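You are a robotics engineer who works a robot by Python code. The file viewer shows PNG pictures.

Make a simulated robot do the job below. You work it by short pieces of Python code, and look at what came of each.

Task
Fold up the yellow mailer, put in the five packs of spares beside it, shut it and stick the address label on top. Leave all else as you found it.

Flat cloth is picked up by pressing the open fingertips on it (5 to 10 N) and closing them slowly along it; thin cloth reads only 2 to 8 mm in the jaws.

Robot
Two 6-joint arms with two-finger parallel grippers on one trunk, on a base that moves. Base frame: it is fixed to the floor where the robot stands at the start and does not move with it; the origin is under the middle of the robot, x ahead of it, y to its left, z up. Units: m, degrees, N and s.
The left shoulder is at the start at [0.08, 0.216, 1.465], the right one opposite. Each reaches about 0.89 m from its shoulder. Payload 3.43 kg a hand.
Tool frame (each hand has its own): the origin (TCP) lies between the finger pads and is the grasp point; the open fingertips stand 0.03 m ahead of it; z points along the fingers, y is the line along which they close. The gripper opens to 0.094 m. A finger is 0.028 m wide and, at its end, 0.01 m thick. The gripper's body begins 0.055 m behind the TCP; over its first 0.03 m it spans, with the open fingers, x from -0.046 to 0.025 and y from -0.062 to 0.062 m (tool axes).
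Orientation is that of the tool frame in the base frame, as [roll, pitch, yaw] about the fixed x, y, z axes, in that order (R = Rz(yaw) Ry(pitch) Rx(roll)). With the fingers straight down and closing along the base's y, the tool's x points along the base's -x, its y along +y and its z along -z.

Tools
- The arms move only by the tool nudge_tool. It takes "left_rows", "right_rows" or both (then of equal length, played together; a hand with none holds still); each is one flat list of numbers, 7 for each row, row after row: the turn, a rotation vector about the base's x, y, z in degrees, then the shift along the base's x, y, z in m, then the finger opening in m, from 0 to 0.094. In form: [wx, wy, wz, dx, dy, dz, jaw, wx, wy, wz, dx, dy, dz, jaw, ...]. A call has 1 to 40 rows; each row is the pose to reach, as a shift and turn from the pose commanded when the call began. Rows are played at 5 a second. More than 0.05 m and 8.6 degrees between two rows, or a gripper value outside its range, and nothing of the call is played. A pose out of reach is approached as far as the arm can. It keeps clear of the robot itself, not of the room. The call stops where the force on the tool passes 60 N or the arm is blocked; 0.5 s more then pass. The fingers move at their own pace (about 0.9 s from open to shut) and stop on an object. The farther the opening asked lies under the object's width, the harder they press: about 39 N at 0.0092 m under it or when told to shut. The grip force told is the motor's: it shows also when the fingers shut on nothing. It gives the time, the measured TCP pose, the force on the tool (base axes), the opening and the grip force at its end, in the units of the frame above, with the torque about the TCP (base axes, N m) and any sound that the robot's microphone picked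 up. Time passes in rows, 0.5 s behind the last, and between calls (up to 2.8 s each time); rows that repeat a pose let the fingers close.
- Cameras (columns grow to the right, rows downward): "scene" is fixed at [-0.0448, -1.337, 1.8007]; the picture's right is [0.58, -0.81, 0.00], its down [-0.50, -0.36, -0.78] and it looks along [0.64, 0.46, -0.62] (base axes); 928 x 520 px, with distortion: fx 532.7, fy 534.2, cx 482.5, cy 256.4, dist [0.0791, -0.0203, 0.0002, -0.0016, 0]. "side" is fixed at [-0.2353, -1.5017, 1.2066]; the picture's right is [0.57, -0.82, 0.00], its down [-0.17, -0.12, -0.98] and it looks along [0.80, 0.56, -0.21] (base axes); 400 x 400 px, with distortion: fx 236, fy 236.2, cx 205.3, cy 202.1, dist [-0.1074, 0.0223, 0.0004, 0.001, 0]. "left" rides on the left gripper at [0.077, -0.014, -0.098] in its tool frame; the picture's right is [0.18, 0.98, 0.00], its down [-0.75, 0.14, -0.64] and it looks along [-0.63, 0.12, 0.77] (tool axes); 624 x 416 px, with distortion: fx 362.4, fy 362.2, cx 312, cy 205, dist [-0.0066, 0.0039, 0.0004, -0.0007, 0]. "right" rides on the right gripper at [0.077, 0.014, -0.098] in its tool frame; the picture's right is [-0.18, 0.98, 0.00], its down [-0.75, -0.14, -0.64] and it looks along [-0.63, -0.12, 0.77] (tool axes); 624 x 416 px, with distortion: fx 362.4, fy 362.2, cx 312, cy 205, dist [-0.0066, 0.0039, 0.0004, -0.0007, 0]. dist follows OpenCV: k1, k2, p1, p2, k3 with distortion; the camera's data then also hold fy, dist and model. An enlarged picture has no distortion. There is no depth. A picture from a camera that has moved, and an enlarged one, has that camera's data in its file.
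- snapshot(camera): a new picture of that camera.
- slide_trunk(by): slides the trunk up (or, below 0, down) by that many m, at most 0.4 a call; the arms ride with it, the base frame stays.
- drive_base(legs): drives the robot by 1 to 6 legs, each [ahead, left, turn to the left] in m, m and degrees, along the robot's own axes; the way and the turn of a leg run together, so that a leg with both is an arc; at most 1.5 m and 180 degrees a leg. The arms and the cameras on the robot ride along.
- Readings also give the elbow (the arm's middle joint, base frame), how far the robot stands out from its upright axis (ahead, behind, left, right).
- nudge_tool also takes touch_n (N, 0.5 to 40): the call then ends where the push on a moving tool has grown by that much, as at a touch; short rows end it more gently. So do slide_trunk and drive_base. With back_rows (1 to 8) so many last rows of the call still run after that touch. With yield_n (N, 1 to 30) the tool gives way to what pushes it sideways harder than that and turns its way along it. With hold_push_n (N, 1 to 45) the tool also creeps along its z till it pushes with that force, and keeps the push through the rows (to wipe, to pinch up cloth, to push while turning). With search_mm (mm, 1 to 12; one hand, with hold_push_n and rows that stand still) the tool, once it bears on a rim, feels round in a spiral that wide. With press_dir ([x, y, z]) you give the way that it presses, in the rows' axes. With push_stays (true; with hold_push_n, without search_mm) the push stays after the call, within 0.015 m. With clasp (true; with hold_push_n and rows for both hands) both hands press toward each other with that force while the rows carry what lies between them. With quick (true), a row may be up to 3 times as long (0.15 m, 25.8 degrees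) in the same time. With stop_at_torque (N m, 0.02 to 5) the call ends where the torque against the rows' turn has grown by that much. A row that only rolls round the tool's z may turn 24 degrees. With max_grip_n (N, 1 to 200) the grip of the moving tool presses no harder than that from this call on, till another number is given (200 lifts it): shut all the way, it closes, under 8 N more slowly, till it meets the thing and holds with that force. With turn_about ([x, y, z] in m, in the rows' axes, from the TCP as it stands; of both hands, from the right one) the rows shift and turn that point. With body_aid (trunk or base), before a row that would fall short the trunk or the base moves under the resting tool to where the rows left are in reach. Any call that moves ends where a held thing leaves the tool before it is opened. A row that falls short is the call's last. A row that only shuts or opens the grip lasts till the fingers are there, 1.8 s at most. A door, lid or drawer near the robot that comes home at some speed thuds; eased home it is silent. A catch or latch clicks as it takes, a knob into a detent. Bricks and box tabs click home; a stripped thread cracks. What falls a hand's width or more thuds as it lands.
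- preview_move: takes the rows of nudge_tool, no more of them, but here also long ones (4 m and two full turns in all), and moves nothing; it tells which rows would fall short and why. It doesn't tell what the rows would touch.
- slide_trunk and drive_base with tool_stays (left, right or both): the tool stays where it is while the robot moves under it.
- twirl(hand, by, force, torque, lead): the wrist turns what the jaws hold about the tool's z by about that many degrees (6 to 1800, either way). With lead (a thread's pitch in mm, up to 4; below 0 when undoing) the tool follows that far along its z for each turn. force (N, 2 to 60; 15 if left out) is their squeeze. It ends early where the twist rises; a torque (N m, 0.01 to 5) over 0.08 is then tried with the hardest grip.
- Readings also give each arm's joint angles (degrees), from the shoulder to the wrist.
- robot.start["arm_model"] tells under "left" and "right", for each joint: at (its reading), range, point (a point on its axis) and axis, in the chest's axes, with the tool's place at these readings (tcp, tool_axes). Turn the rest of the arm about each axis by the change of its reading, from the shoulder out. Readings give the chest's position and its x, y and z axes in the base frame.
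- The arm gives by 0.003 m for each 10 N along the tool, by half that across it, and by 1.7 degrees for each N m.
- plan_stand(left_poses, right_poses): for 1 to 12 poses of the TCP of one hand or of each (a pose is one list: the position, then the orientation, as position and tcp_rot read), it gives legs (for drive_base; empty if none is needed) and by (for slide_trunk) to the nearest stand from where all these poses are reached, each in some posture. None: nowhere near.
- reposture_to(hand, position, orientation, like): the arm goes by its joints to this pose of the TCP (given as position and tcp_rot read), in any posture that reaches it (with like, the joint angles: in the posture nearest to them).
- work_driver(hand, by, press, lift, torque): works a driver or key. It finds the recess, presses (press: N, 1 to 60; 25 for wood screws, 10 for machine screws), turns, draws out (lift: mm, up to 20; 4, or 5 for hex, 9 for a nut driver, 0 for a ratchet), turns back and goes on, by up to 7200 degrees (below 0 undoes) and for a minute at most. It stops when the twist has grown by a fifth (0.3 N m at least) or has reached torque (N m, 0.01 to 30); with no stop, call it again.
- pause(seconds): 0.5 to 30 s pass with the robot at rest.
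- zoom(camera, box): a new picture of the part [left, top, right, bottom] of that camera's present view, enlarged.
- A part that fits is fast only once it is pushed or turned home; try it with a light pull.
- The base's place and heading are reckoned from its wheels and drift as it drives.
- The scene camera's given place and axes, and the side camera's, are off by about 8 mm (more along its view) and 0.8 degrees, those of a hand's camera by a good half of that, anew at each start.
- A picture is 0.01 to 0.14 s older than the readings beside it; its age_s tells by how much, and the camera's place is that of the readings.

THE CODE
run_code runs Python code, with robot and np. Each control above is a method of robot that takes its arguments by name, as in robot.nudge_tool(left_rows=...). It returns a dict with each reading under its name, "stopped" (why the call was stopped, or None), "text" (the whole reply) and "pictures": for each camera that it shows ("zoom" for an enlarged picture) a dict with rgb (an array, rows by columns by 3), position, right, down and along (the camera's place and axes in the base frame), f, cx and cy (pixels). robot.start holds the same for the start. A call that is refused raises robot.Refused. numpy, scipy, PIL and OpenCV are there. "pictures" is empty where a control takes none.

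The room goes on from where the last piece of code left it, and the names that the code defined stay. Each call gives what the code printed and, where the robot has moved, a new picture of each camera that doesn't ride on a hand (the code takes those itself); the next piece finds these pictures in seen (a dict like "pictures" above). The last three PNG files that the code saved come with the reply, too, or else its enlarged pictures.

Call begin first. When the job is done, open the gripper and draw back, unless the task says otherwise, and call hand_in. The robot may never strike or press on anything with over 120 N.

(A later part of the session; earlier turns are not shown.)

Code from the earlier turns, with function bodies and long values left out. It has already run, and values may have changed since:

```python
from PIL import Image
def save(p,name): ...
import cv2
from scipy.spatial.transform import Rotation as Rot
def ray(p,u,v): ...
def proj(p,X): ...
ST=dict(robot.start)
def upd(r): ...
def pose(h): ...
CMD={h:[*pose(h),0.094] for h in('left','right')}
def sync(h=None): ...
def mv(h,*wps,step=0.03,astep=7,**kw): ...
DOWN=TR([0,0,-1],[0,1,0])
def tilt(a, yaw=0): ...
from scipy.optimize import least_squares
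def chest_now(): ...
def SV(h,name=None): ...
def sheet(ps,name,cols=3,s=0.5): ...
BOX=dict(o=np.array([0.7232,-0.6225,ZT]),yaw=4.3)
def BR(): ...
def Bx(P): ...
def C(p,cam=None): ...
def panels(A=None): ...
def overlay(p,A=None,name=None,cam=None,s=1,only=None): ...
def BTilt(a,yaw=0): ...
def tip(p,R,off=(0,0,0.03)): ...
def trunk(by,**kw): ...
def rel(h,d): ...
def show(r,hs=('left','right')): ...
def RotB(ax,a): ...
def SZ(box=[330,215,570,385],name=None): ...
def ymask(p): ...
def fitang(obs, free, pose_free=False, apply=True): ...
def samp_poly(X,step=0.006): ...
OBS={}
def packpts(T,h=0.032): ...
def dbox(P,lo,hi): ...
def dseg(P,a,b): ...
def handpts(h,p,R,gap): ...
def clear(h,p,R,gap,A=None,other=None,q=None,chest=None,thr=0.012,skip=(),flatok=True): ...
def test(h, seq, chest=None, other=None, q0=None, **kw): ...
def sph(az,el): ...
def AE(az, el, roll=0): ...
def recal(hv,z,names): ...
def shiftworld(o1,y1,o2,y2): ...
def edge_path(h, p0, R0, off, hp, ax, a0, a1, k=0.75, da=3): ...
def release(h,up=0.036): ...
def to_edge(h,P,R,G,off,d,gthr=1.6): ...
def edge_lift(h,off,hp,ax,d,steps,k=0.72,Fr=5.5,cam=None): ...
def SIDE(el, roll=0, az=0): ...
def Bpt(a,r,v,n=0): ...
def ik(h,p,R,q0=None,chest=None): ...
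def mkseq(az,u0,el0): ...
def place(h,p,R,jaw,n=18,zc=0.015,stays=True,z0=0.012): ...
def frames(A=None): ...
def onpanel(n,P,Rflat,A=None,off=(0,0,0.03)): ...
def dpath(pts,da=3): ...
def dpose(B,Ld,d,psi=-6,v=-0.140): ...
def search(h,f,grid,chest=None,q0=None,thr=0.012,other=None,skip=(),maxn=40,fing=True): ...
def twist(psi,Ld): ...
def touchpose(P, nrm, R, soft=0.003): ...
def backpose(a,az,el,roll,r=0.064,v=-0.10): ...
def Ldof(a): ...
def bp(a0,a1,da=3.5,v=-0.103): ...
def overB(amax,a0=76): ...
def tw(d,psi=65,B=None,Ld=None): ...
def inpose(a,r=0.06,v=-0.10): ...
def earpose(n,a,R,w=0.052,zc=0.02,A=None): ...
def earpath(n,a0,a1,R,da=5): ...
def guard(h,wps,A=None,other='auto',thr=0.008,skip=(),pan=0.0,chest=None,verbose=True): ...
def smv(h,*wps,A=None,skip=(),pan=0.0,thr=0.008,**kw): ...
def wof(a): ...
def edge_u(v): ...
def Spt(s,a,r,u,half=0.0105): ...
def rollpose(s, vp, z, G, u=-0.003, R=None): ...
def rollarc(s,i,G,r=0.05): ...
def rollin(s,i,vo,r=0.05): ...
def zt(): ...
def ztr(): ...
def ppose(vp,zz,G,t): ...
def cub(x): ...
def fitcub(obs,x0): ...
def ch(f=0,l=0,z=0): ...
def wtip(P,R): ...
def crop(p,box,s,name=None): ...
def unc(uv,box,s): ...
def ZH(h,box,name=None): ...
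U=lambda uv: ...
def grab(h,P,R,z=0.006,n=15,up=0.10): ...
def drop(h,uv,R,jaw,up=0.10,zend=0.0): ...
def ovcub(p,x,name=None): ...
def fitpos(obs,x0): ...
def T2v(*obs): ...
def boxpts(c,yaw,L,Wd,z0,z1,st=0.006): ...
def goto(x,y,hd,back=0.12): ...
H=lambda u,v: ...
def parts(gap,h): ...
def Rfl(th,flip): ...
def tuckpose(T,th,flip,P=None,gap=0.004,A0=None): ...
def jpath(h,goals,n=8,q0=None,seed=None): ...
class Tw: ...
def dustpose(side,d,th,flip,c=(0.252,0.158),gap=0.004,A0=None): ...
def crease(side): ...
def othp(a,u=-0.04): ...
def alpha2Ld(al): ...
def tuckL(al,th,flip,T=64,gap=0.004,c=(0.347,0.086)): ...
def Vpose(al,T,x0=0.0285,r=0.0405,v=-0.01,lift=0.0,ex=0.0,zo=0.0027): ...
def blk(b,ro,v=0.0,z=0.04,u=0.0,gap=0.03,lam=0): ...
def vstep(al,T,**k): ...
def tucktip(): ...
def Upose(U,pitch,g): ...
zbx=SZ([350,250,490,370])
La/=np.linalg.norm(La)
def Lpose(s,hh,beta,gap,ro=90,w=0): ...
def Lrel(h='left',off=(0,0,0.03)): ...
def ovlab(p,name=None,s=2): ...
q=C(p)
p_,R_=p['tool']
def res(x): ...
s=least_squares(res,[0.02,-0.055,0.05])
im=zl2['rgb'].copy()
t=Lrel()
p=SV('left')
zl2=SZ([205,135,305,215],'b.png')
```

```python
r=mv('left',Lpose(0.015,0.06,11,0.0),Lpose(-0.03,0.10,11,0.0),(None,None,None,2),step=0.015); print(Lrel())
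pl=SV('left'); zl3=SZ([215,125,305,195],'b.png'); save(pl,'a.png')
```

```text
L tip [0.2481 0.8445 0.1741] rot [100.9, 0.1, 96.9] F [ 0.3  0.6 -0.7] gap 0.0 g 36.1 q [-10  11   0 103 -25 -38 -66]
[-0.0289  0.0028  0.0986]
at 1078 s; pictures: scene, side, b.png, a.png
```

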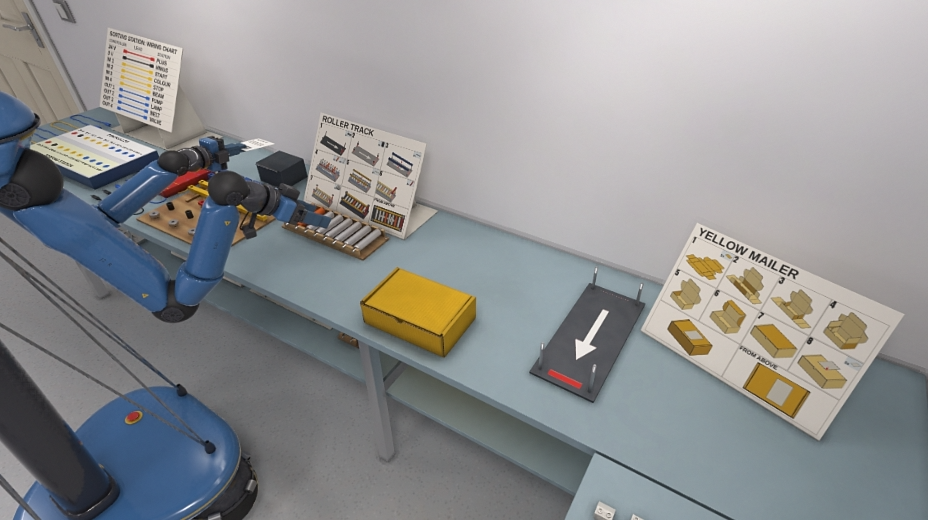

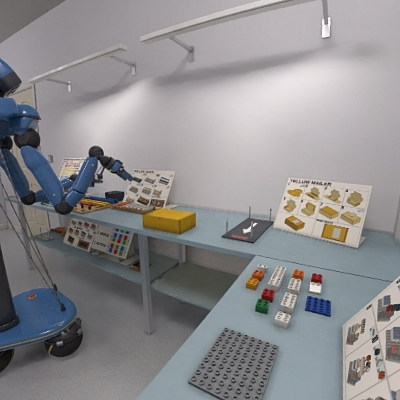

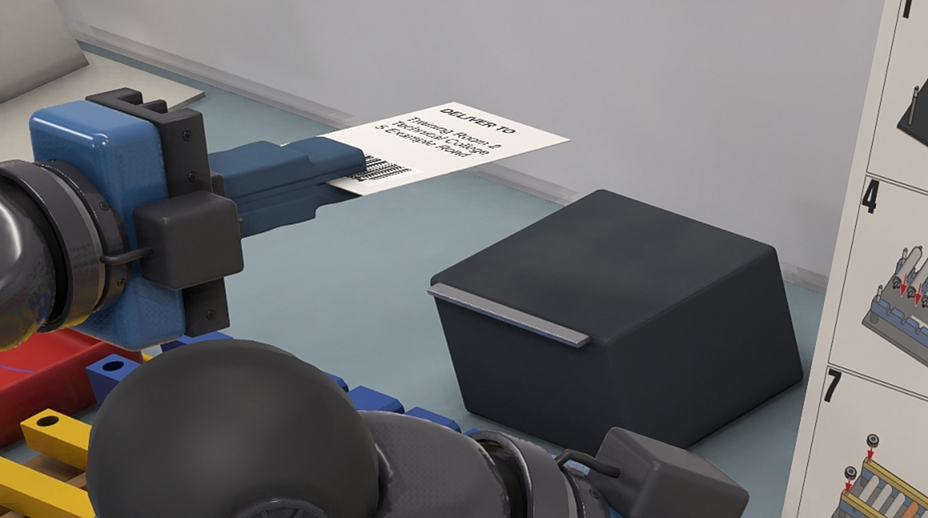

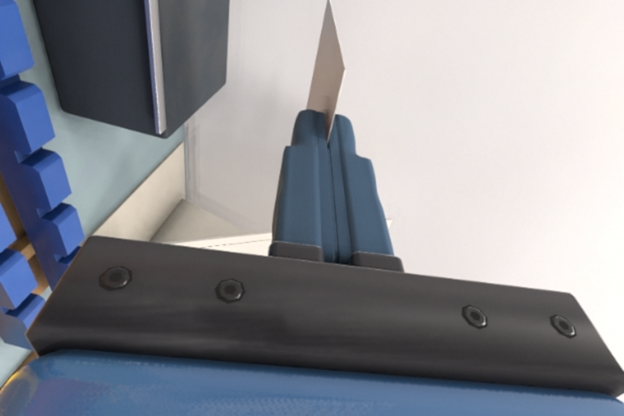

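```python
mv('right',(wtip([0.60,-0.20,1.05],tilt(50,2)),tilt(50,2),0.094),(None,None,None,1),quiet=True)
trunk(0.15)
mv('left',(CMD['left'][0]-La*0.10+[0,0,-0.04],None,None),(None,None,None,1),step=0.015)
for k in('disp','label','rails','rtray','wall','bar'): OBS.pop(k,None)
f,l=goto(0.07,-0.67,4); print(f,l)
r=upd(robot.drive_base(legs=[[-0.05,0,0],[0,l,0]])); sync(); print(r['stopped'],r['robot x, y, heading'])
f,l=goto(0.07,-0.67,4)
r=upd(robot.drive_base(legs=[[f,l,0]])); sync(); print(r['stopped'],r['robot x, y, heading'],r['chest position']); show(r)
SV('left','a.png');
```

```text
R tip [-0.015   0.3882  0.2497] rot [-179.9, 49.8, 179.6] F [-0.5 -0.4 -0.6] gap 0.0939 g 0.0 q [  22   10    0  147   15 -108   -8]
  > right hand out of reach, approached as far as the arm can: row 5 (row 5: joint 3 at its end (1 is at the shoulder); short by 0.01 m and 1.0 degrees)
chest [0.0955, 0.062, 1.4259]
L tip [0.1458 0.8463 0.2843] rot [100.8, 0.1, 97.0] F [-0.3 -0.1 -1. ] gap 0.0 g 35.7 q [-15  -6   0 114 -36 -36 -56]
-0.055429658021888324 -0.7317115094158193
None [0.0647, -0.698, 0.8]
None [0.0705, -0.6726, 0.5] [0.0693, -0.6671, 1.4261]
L tip [0.0224 0.1125 0.2835] rot [100.9, 0.4, 95.7] F [ 0.3  1.2 -0.5] gap 0.0 g 35.7 q [-15  -6   0 114 -36 -36 -56]
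R tip [-0.148  -0.3411  0.3994] rot [-179.7, 49.7, 178.6] F [-1.1  1.3 -0.1] gap 0.0939 g 0.1 q [  22   10    0  147   15 -108   -8]
at 1091 s; pictures: scene, side, a.png
```

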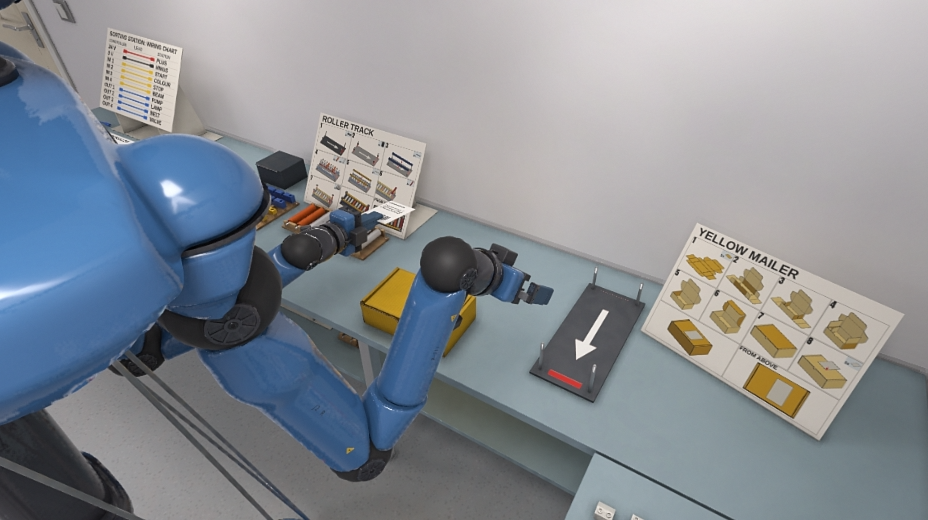

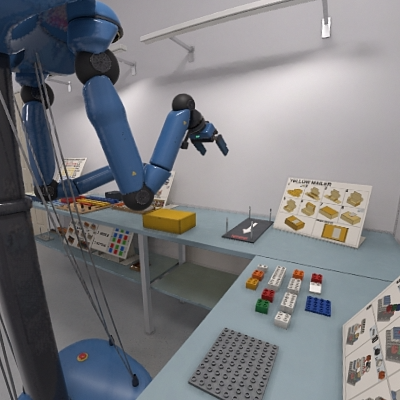

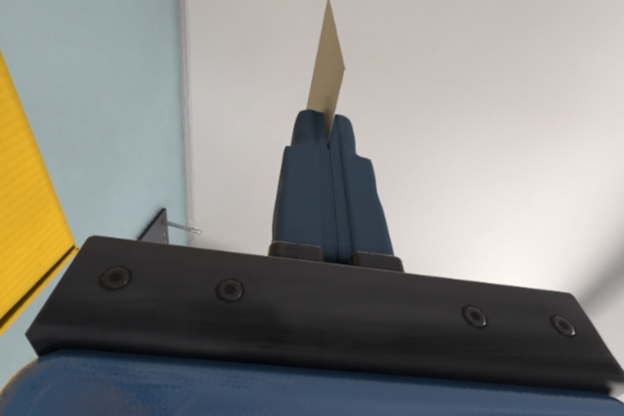

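```python
mv('left',(rel('left',[0,0.06,0]),None,None),quiet=True)
smv('right',(tip([-0.10,-0.2,0.25],BTilt(25)),BTilt(25),0.094),(tip([-0.11,-0.02,0.17],BTilt(8)),BTilt(8),0.094),(None,None,None,2))
v1=SV('right'); overlay(v1,name='a.png',s=2,only=['Ld','F','sR','sL']);
```

```text
R tip [-0.1118 -0.0237  0.1714] rot [-179.9, 7.9, -172.3] F [ 0.3 -0.3 -0.1] gap 0.0939 g 0.0 q [ -29   18    0  100   -3 -110   21]
at 1096 s; pictures: scene, side, a.png
```

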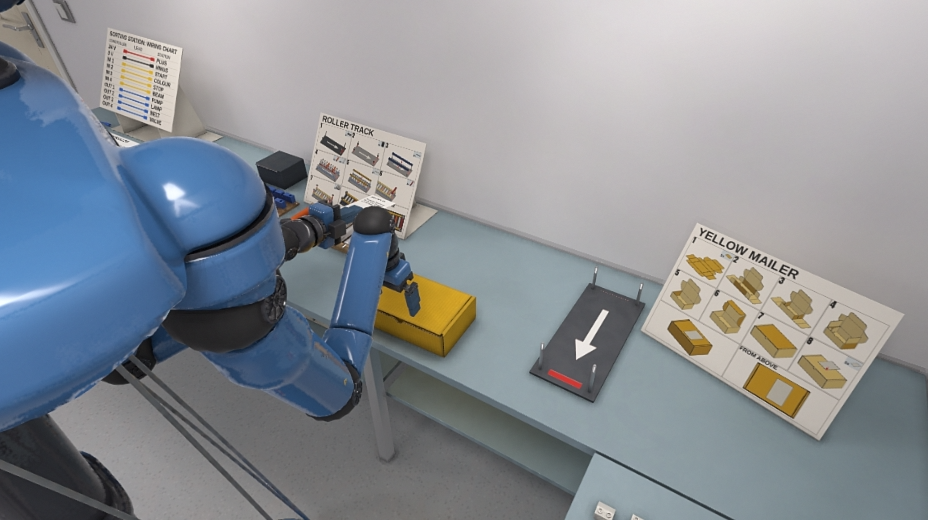

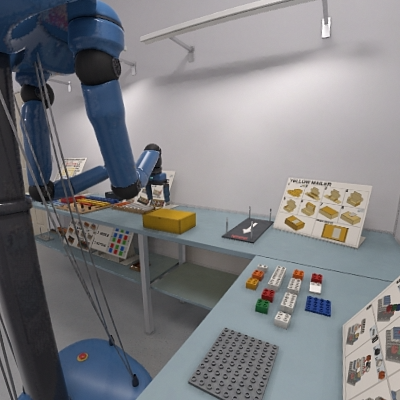

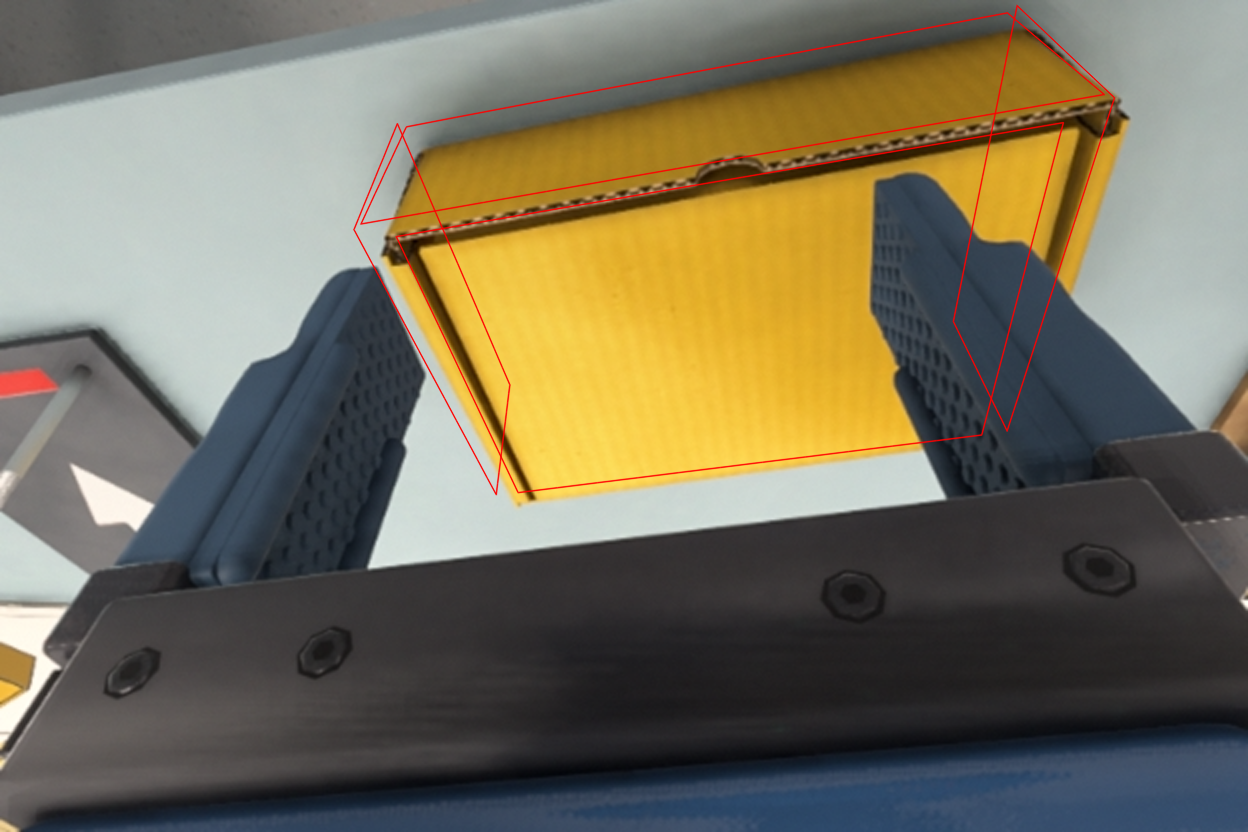

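```python
fitang([(zbx,'sR',1,(565,372)),(zbx,'sR',2,(704,202)),(zbx,'sR',0,(569,462)),(zbx,'sL',2,(366,73)),(zbx,'sL',1,(210,219)),(zbx,'F',2,(205,232)),(zbx,'F',1,(556,379)),(zbx,'Ld',0,(686,199)),(zbx,'Ld',3,(377,82)),(zbx,'Ld',1,(549,364)),(zbx,'Ld',2,(227,226))],['F','B','Ld'],pose_free=True)
o1,y1=BOX['o'].copy(),BOX['yaw']
fitang([(v1,'sR',1,H(386,254)),(v1,'sR',2,H(520,504)),(v1,'sL',1,H(1125,120)),(v1,'F',0,H(422,155)),(v1,'F',3,H(1029,33)),(v1,'F',1,H(391,240)),(v1,'F',2,H(1113,103)),(v1,'Ld',1,H(420,249)),(v1,'Ld',2,H(1079,128)),(v1,'Ld',0,H(536,498))],['F'],pose_free=True)
shiftworld(o1,y1,BOX['o'],BOX['yaw'])
print(panels()['Ld'].round(4), BOX)
overlay(v1,name='a.png',s=1.5,only=['Ld','F','sR','sL'])
def LabPose(u,v,z,beta,gap=0.0,yaw=0):
    R=BR()*Rot.from_euler('z',yaw,degrees=True)*Rot.from_euler('y',-(90-beta),degrees=True)*DOWN*Rot.from_euler('z',90,degrees=True)
    return tip([u,v,z],R),R,gap
c0,A0=chest_now()
for z in(0,-0.06,-0.12):
    print(z); test('left',[LabPose(-0.035,0,0.15,11),LabPose(-0.035,0,0.095,11),LabPose(-0.085,0,0.10,11,0.01)],chest=ch(0,0,z),thr=0.02)
    Rv=BTilt(0,90); test('right',[(tip([0.045,0,0.12],Rv),Rv,0.03),(tip([0.045,0,0.078],Rv),Rv,0.03),(tip([0.045,0,0.078],BTilt(0)),BTilt(0),0.03),(tip([-0.04,0,0.11],BTilt(0)),BTilt(0),0.03)],chest=ch(0,0,z),thr=0.03,other=('left',*LabPose(-0.035,0,0.095,11)))
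```

```text
{'F': 83.4, 'B': 92.3, 'Ld': 88.1} [-0.5476 -1.3096  0.3519] res [-0.5 -0.8  1.  -2.3  0.7  2.6  1.6 -1.  -0.6  2.7  1.4 -0.3 -2.7 -0.5 -1.4 -0.4  0.4 -0.   0.4 -1.2 -0.   1.2]
{'F': 85.0} [10.4209  8.2353  0.6163] res [-1.   0.5 -0.6  0.8  0.3 -0.7  3.9 -2.3 -5.3 -0.8 -2.1  0.7  2.7  1.  -1.7  1.8  2.6  1.2  0.5 -0.4]
world shift [0.0091 0.0096 0.    ] 0.6163320739655571
[[ 0.073  -0.11    0.0774]
 [-0.076  -0.11    0.0765]
 [-0.076   0.11    0.0765]
 [ 0.073   0.11    0.0774]] {'o': array([ 0.6819, -0.6123,  0.8   ]), 'yaw': np.float64(8.84687106851818)}
0
[-0.035  0.     0.15 ] q [-37  -2  86 -80 -44  -3]  []
[-0.035  0.     0.095] q [-37   1  72 -91 -44  12]  ['F/fing 8', 'Ld/fing 5', 'T/fing 7']
[-0.085 -0.     0.1  ] q [-43  -5  80 -88 -50  10]  []
[0.045 0.    0.12 ] q [-25  61  12   0 -72 -73] FAIL 0.009 []
[0.045 0.    0.078] q [-25  57  12   0 -66 -73] FAIL 0.022 ['B/fing 3', 'Ld/fing 1']
[0.045 0.    0.078] q [-25  57  12   0 -66  17] FAIL 0.022 ['B/fing 14', 'Ld/fing 1']
[-0.04  0.    0.11] q [-28  35  60   0 -95  20]  ['OTHER/fing 2']
-0.06
[-0.035  0.     0.15 ] q [-37  -3  98 -70 -47 -18]  []
[-0.035  0.     0.095] q [-37  -2  87 -79 -44  -4]  ['F/fing 8', 'Ld/fing 5', 'T/fing 7']
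[-0.085 -0.     0.1  ] q [-43  -7  94 -79 -51  -4]  []
[0.045 0.    0.12 ] q [-25  57  31   0 -88 -73]  []
[0.045 0.    0.078] q [-25  62  12   0 -74 -73] FAIL 0.004 ['B/fing 3', 'Ld/fing 1']
[0.045 0.    0.078] q [-25  62  12   0 -74  17] FAIL 0.004 ['B/fing 14', 'Ld/fing 1']
[-0.04  0.    0.11] q [ -28   36   69    0 -105   20]  ['OTHER/fing 2']
-0.12
[-0.035  0.     0.15 ] q [-37  -2 108 -61 -52 -31]  []
[-0.035  0.     0.095] q [-37  -3  99 -69 -47 -19]  ['F/fing 8', 'Ld/fing 5', 'T/fing 7']
[-0.085 -0.     0.1  ] q [-43  -8 105 -71 -54 -17]  []
[0.045 0.    0.12 ] q [ -25   56   44    0 -100  -73]  []
[0.045 0.    0.078] q [-25  56  36   0 -92 -73]  ['B/fing 3', 'Ld/fing 1']
[0.045 0.    0.078] q [-25  56  36   0 -92  17]  ['B/fing 14', 'Ld/fing 1']
[-0.04  0.    0.11] q [ -28   39   76    0 -114   20]  ['OTHER/fing 2']
at 1096 s; pictures: a.png
```

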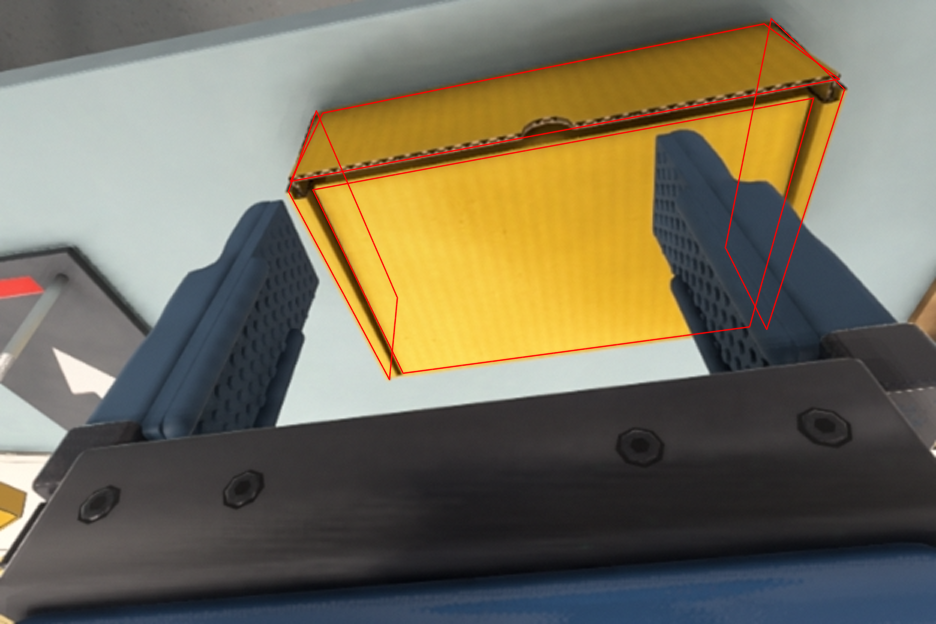

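```python
Rv=BTilt(0,90)
smv('right',(tip([-0.05,-0.2,0.29],BTilt(30)),BTilt(30),0.094),(None,None,None,1),quiet=True)
trunk(-0.09)
smv('left',LabPose(-0.035,0.1,0.16,9),LabPose(-0.035,0.0,0.125,9),(None,None,None,1),step=0.02)
wp=jpath('right',[(tip([0.02,-0.12,0.185],Rv),Rv,0.094)],seed=[-15,45,0,60,0,-108,-80])+[(tip([0.02,-0.035,0.18],Rv),Rv,0.094)]
smv('right',*wp,(None,None,None,2),thr=0.02)
v2=SV('right'); v2['ltool']=pose('left')
LT=np.array([[.038,0,.009],[-.038,0,.009],[-.038,0,.124],[.038,0,.124]])
def ovL(p,pts,name,s=2,tool=None):
    im=overlay(p,s=s,only=['Ld']); tp,tR=tool or pose('left'); uv=(proj(C(p),tp+tR.apply(pts))+0.5)*s-0.5
    cv2.polylines(im,[(uv*8).round().astype(np.int32)],True,(0,200,0),1,cv2.LINE_AA,3); Image.fromarray(im).save(name)
ovL(v2,LT,'a.png')
```

```text
chest [0.0683, -0.6722, 1.337]
L tip [-0.0376 -0.001   0.1232] rot [99.2, 0.0, 98.9] F [ 0.4 -0.8 -0.1] gap 0.0 g 36.2 q [-37  -3   0  98 -73 -47 -15]
Traceback (most recent call last):
  File "code211", line 6, in <module>
    wp=jpath('right',[(tip([0.02,-0.12,0.185],Rv),Rv,0.094)],seed=[-15,45,0,60,0,-108,-80])+[(tip([0.02,-0.035,0.18],Rv),Rv,0.094)]
       ~~~~~^^^^^^^^^^^^^^^^^^^^^^^^^^^^^^^^^^^^^^^^^^^^^^^^^^^^^^^^^^^^^^^^^^^^^^^^^^^^^^^
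  File "code153", line 5, in jpath
    q1,e=ik(h,p,R,q if seed is None else np.array(seed,float)); assert e<1e-3,(e,q1)
                                                                       ^^^^^^
AssertionError: (np.float64(0.00321619617899359), array([ -14.7746,   46.6395,    0.    ,   68.7806,   -0.0077, -115.    ,  -83.2595]))
at 1103 s; pictures: scene, side
```

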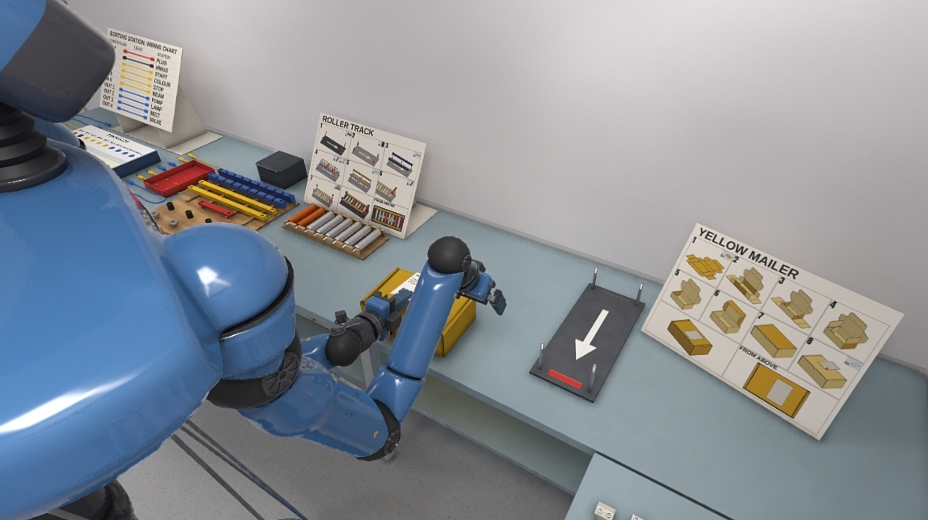

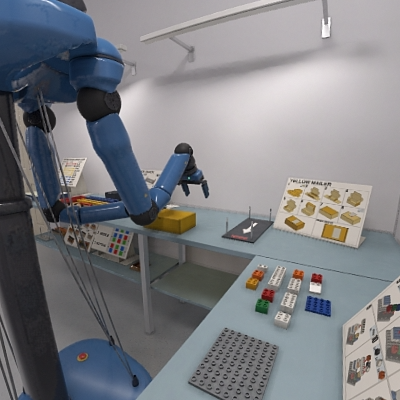

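```python
Rv8=RotB([0,1,0],-8)*BTilt(0,90); print(BR().inv().apply(Rv8.apply([0,0,1])))
wp=jpath('right',[(tip([0.03,-0.13,0.18],Rv8),Rv8,0.094)],seed=[-15,45,0,60,0,-108,-80])+[(tip([0.025,-0.035,0.175],Rv8),Rv8,0.094)]
smv('right',*wp,(None,None,None,2),thr=0.02)
v2=SV('right'); v2['ltool']=pose('left')
LT=np.array([[.038,0,.009],[-.038,0,.009],[-.038,0,.124],[.038,0,.124]])
def ovL(p,pts,name,s=2,tool=None):
    im=overlay(p,s=s,only=['Ld']); tp,tR=tool or pose('left'); uv=(proj(C(p),tp+tR.apply(pts))+0.5)*s-0.5
    cv2.polylines(im,[(uv*8).round().astype(np.int32)],True,(0,200,0),1,cv2.LINE_AA,3); Image.fromarray(im).save(name)
ovL(v2,LT,'a.png')
```

```text
[ 0.1392  0.     -0.9903]
R tip [ 0.0256 -0.0365  0.1742] rot [-172.2, 0.0, -81.2] F [-0.   0.5  0.2] gap 0.0939 g 0.1 q [ -23   44    0   72   -2 -109  -76]
at 1108 s; pictures: scene, side, a.png
```

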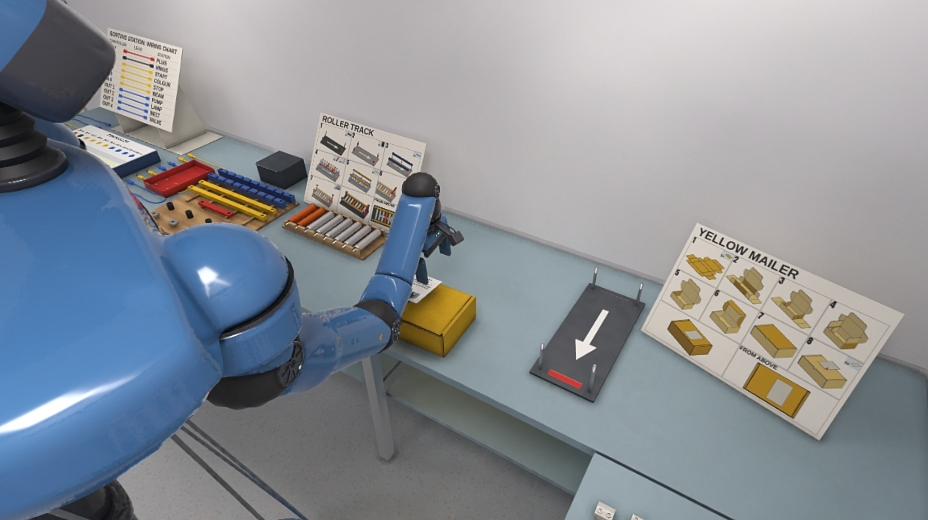

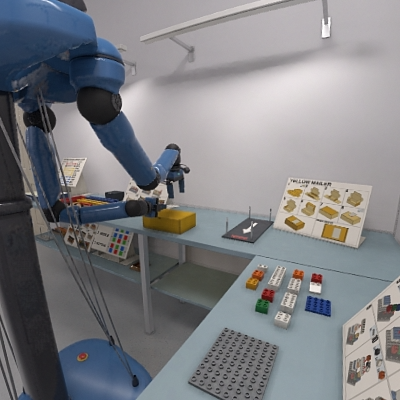

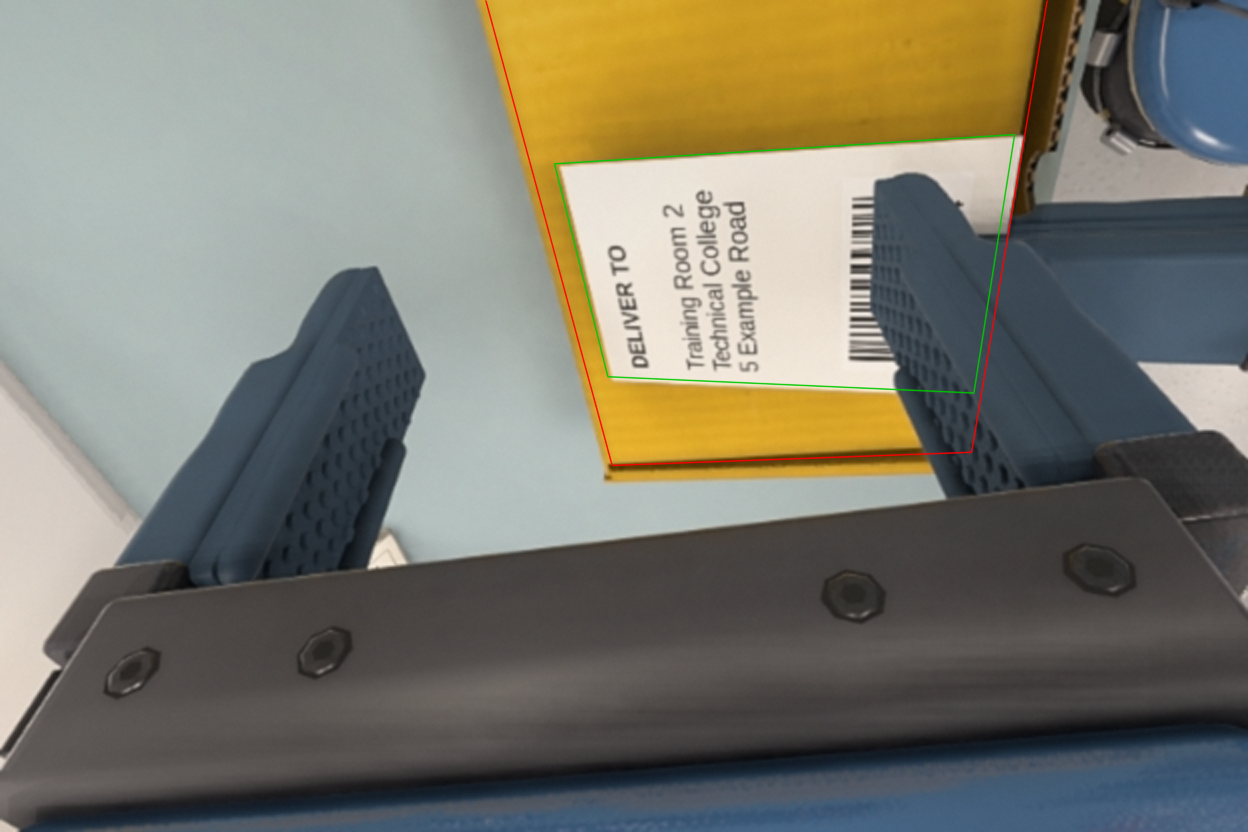

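```python
mv('left',LabPose(-0.034,0.0,0.105,10),(None,None,None,2),step=0.008)
r=mv('left',LabPose(-0.034,0.0,0.088,10),step=0.001,touch_n=1.5)
tp,tR=pose('left'); print('label corners',np.array([Bx(x) for x in tp+tR.apply(LT-[0,0,0.001])]).round(4))
v2=SV('right'); ovL(v2,LT-[0,0,0.001],'a.png',1.5); SV('left','b.png');
```

```text
L tip [-0.0366  0.0001  0.1031] rot [99.8, -0.1, 98.8] F [-0.4 -0.5 -0.5] gap 0.0 g 36.4 q [-37  -3   0  94 -75 -46 -12]
L tip [-0.0337  0.0019  0.0918] rot [99.7, -0.1, 98.9] F [0.3 0.4 0.4] gap 0.0 g 36.5 q [-36  -3   0  92 -77 -45  -9]
  > stopped in row 15 (left hand): touch
label corners [[-0.0554  0.0399  0.0956]
 [-0.0553 -0.0361  0.0955]
 [ 0.0581 -0.036   0.0761]
 [ 0.058   0.04    0.0762]]
at 1112 s; pictures: scene, side, a.png, b.png
```

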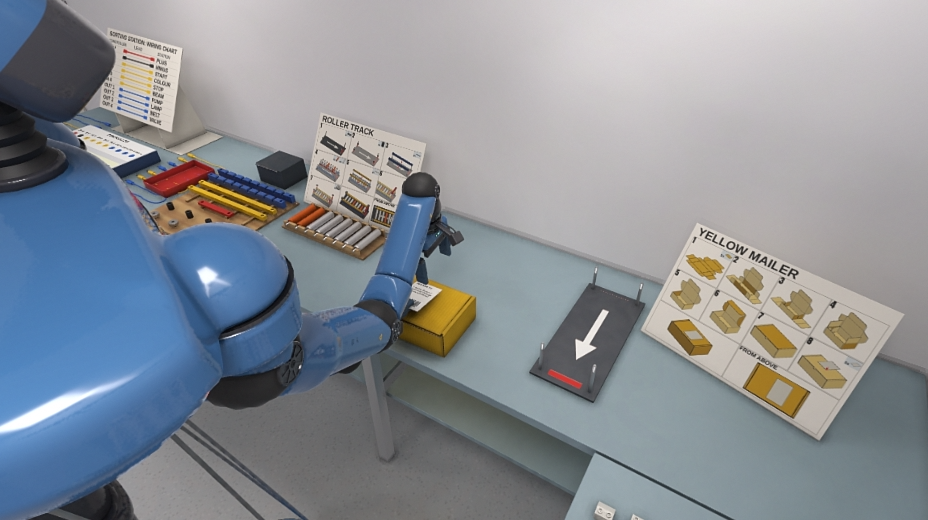

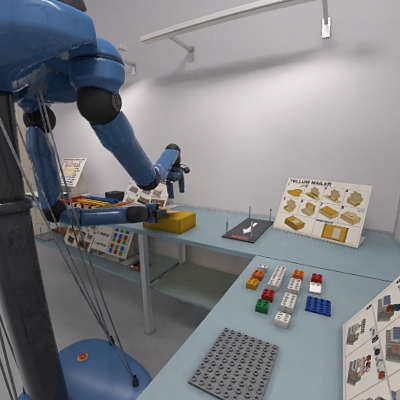

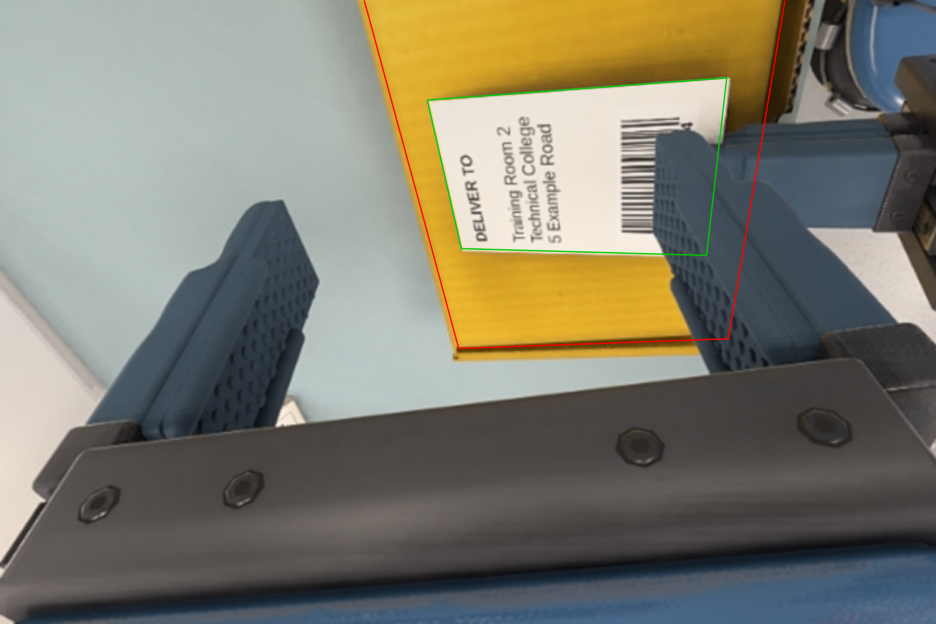

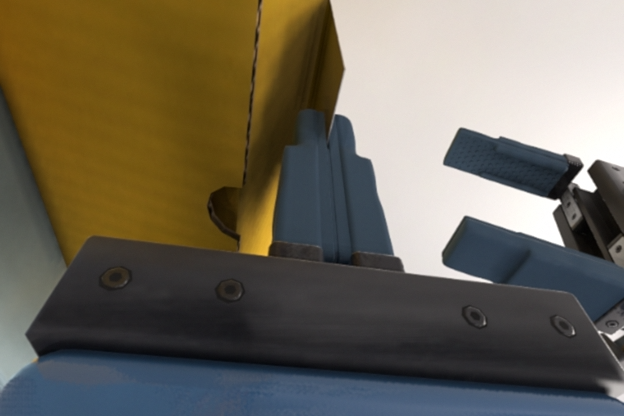

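```python
Rv4=RotB([0,1,0],-4)*BTilt(0,90)
test('right',[(tip([0.052,0.002,0.075],Rv4),Rv4,0.0)],other=('left',*pose('left'),0.0),thr=0.03)
mv('right',(None,None,0.0,1),(None,None,0.0,2),quiet=True,max_grip_n=200)
smv('right',(tip([0.052,0.002,0.13],Rv4),Rv4,0.0),(tip([0.052,0.002,0.092],Rv4),Rv4,0.0),(None,None,None,2),step=0.015)
r=mv('right',(tip([0.052,0.002,0.072],Rv4),Rv4,0.0),step=0.001,touch_n=2.0)
r=upd(robot.pause(seconds=0.6)); show(r)
SV('left','b.png'); SV('right','a.png');
```

```text
[0.052 0.002 0.075] q [-26  54  34  -1 -85 -72]  ['B/fing 11', 'Ld/fing -2']
R tip [ 0.0511 -0.0001  0.0927] rot [-176.4, 0.1, -81.2] F [ 0.  -0.5  0.2] gap 0.0 g 27.9 q [-25  54   0  38  -1 -89 -73]
R tip [0.0516 0.0009 0.0807] rot [-176.4, 0.1, -81.2] F [ 0.2 -0.5  0.5] gap 0.0 g 28.2 q [-26  54   0  36  -1 -86 -72]
  > stopped in row 14 (right hand): touch
L tip [-0.0337  0.0019  0.0922] rot [99.9, 0.2, 98.9] F [ 0.1 -0.   0.3] gap 0.0 g 36.2 q [-36  -3   0  92 -76 -45  -9]
R tip [0.0516 0.0009 0.0808] rot [-176.4, 0.1, -81.2] F [0.  0.7 0.1] gap 0.0 g 27.9 q [-26  54   0  36  -1 -86 -72]
at 1120 s; pictures: scene, side, b.png, a.png
```

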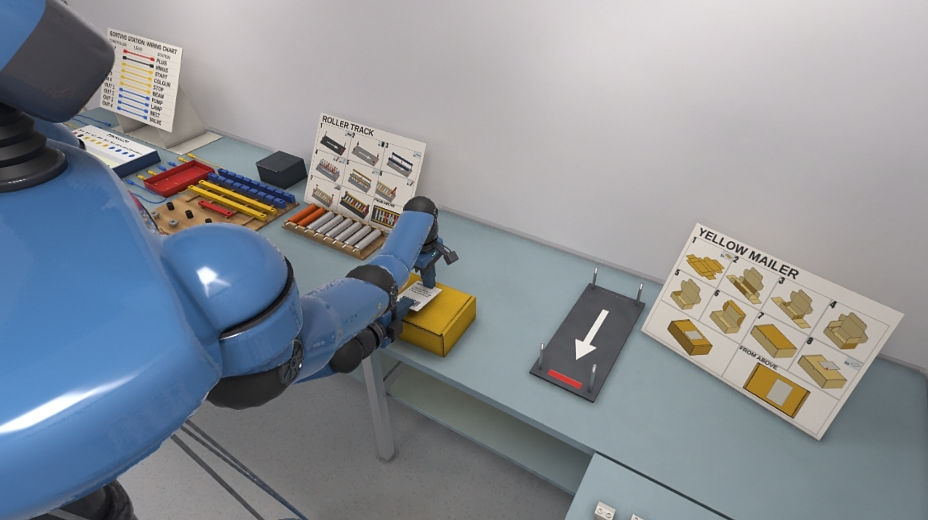

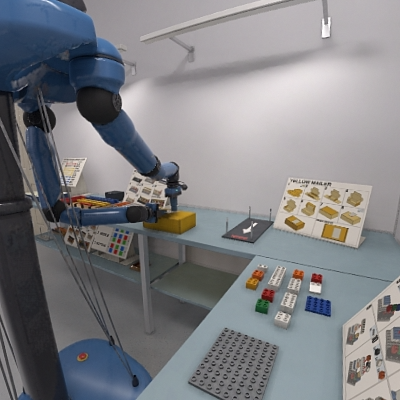

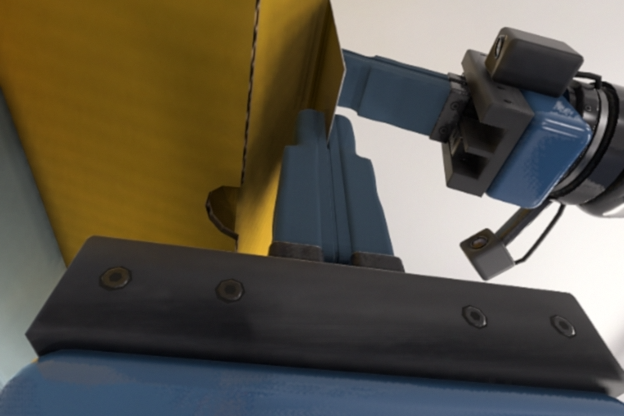

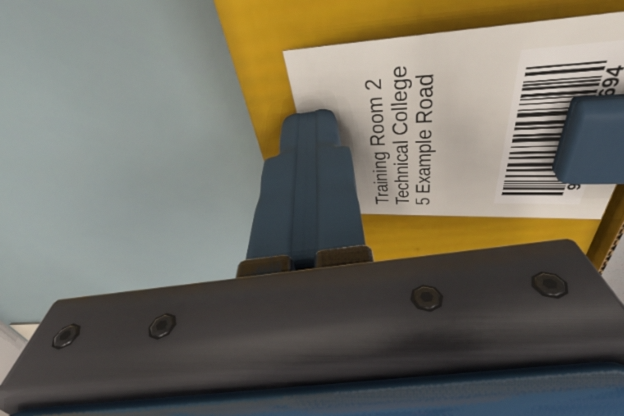

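```python
r=mv('right',(None,None,None,8),hold_push_n=2.5,push_stays=True,press_dir=[0,0,-1])
sync('left')
mv('left',(rel('left',[0,0,0.001]),None,0.006,1),(None,None,0.006,4))
a1=SV('right')
mv('left',(rel('left',[-0.014,0,0.0]),None,None),(None,None,None,1),step=0.004)
a2=SV('right')
mv('left',(rel('left',[-0.02,0,0.0]),None,None),(rel('left',[-0.05,0,0.004]),None,None),(None,None,None,2),step=0.005)
show(ST,('right',))
a3=SV('right'); a4=SV('left'); sheet([a1,a2,a3,a4],'a.png',2,1)
```

```text
R tip [0.0518 0.0006 0.0806] rot [-176.4, 0.2, -81.2] F [-1.2  2.4  3.4] gap 0.0 g 28.8 q [-25  54   0  36  -1 -86 -73]
L tip [-0.0343  0.0008  0.0938] rot [99.8, 0.1, 98.8] F [ 0.6  1.  -0.4] gap 0.0064 g 0.5 q [-36  -3   0  92 -76 -45 -10]
L tip [-0.0487  0.0011  0.094 ] rot [99.8, 0.1, 98.8] F [ 0.8  0.5 -0.1] gap 0.0064 g 0.5 q [-38  -4   0  94 -77 -47  -9]
L tip [-0.0994  0.0017  0.0978] rot [99.8, 0.1, 98.8] F [-0.1  0.2 -0.5] gap 0.0064 g 0.0 q [-45 -10   0 100 -77 -54  -8]
R tip [ 0.0507 -0.0001  0.0787] rot [-176.4, 0.1, -81.2] F [-1.1 -0.3  2.3] gap 0.0 g 27.8 q [-25  54   0  35  -1 -86 -72]
at 1127 s; pictures: scene, side, a.png
```

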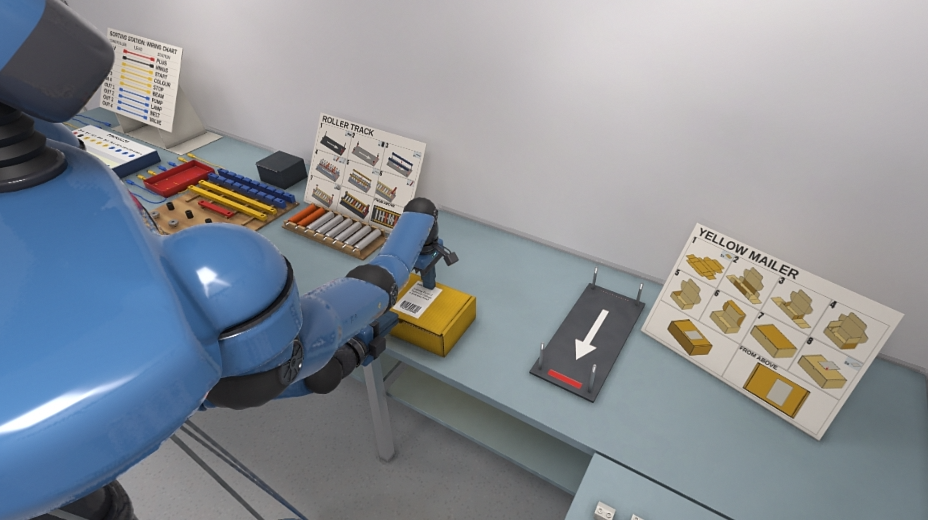

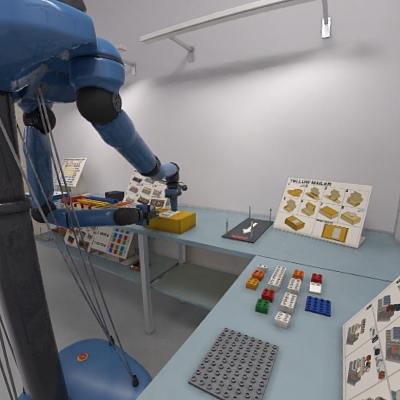

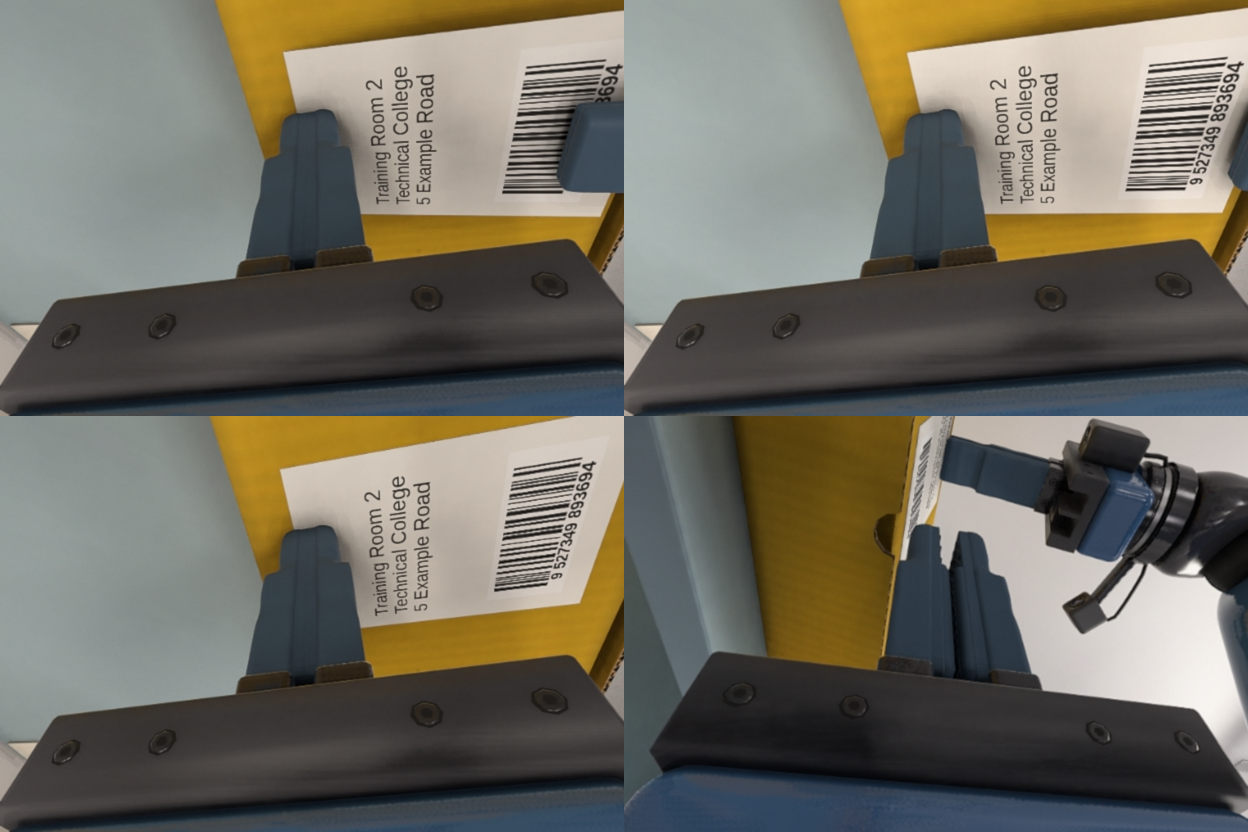

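```python
mv('left',(rel('left',[-0.01,0.10,0.03]),None,0.03),(None,None,None,1),quiet=True)
r=mv('right',(None,None,None,12),hold_push_n=10,press_dir=[0,0,-1])
release('right',0.02); show(ST,('right',))
def press(u,v,n=10,R=None,jaw=0.0,rows=10):
    R=R or BTilt(0,90)
    mv('right',(tip([u,v,0.092],R),R,jaw),(None,None,None,1),quiet=True,step=0.02)
    r=mv('right',(tip([u,v,0.068],R),R,jaw),step=0.002,touch_n=2.5,quiet=True) 
    r=mv('right',(None,None,None,rows),hold_push_n=n,press_dir=[0,0,-1])
    release('right',0.02)
press(0.0,0.001)
press(-0.04,0.001)
p=SV('right','a.png'); zb=SZ([350,250,490,370],'b.png')
```

```text
R tip [ 0.0506 -0.      0.0784] rot [-176.3, 0.1, -81.2] F [-1.6 -0.1 10.5] gap 0.0 g 28.5 q [-25  54   0  34  -1 -85 -72]
R tip [ 0.0519 -0.001   0.0919] rot [-176.4, 0.1, -81.2] F [-0.5 -0.9 -0.6] gap 0.0 g 28.2 q [-25  53   0  40  -1 -89 -73]
R tip [-0.0002  0.0024  0.0764] rot [-180.0, -0.2, -81.2] F [-0.8  0.9  1.3] gap 0.0 g 27.8 q [-27  44   0  54   0 -98 -71]
  > stopped in row 11 (right hand): touch
R tip [0.0002 0.0021 0.0761] rot [-179.8, -0.2, -81.2] F [-1.8 -1.2  9.7] gap 0.0 g 28.3 q [-27  44   0  54   0 -98 -71]
R tip [-0.0381 -0.0004  0.0747] rot [-180.0, 0.1, -81.2] F [ 0.  -0.4  1.5] gap 0.0 g 28.0 q [ -28   36    0   68    0 -104  -70]
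  > stopped in row 11 (right hand): touch
R tip [-0.0381 -0.0002  0.0743] rot [-179.8, 0.2, -81.2] F [-1.8 -1.1 10.6] gap 0.0 g 27.9 q [ -28   36    0   68    0 -104  -70]
at 1146 s; pictures: scene, side, a.png, b.png
```

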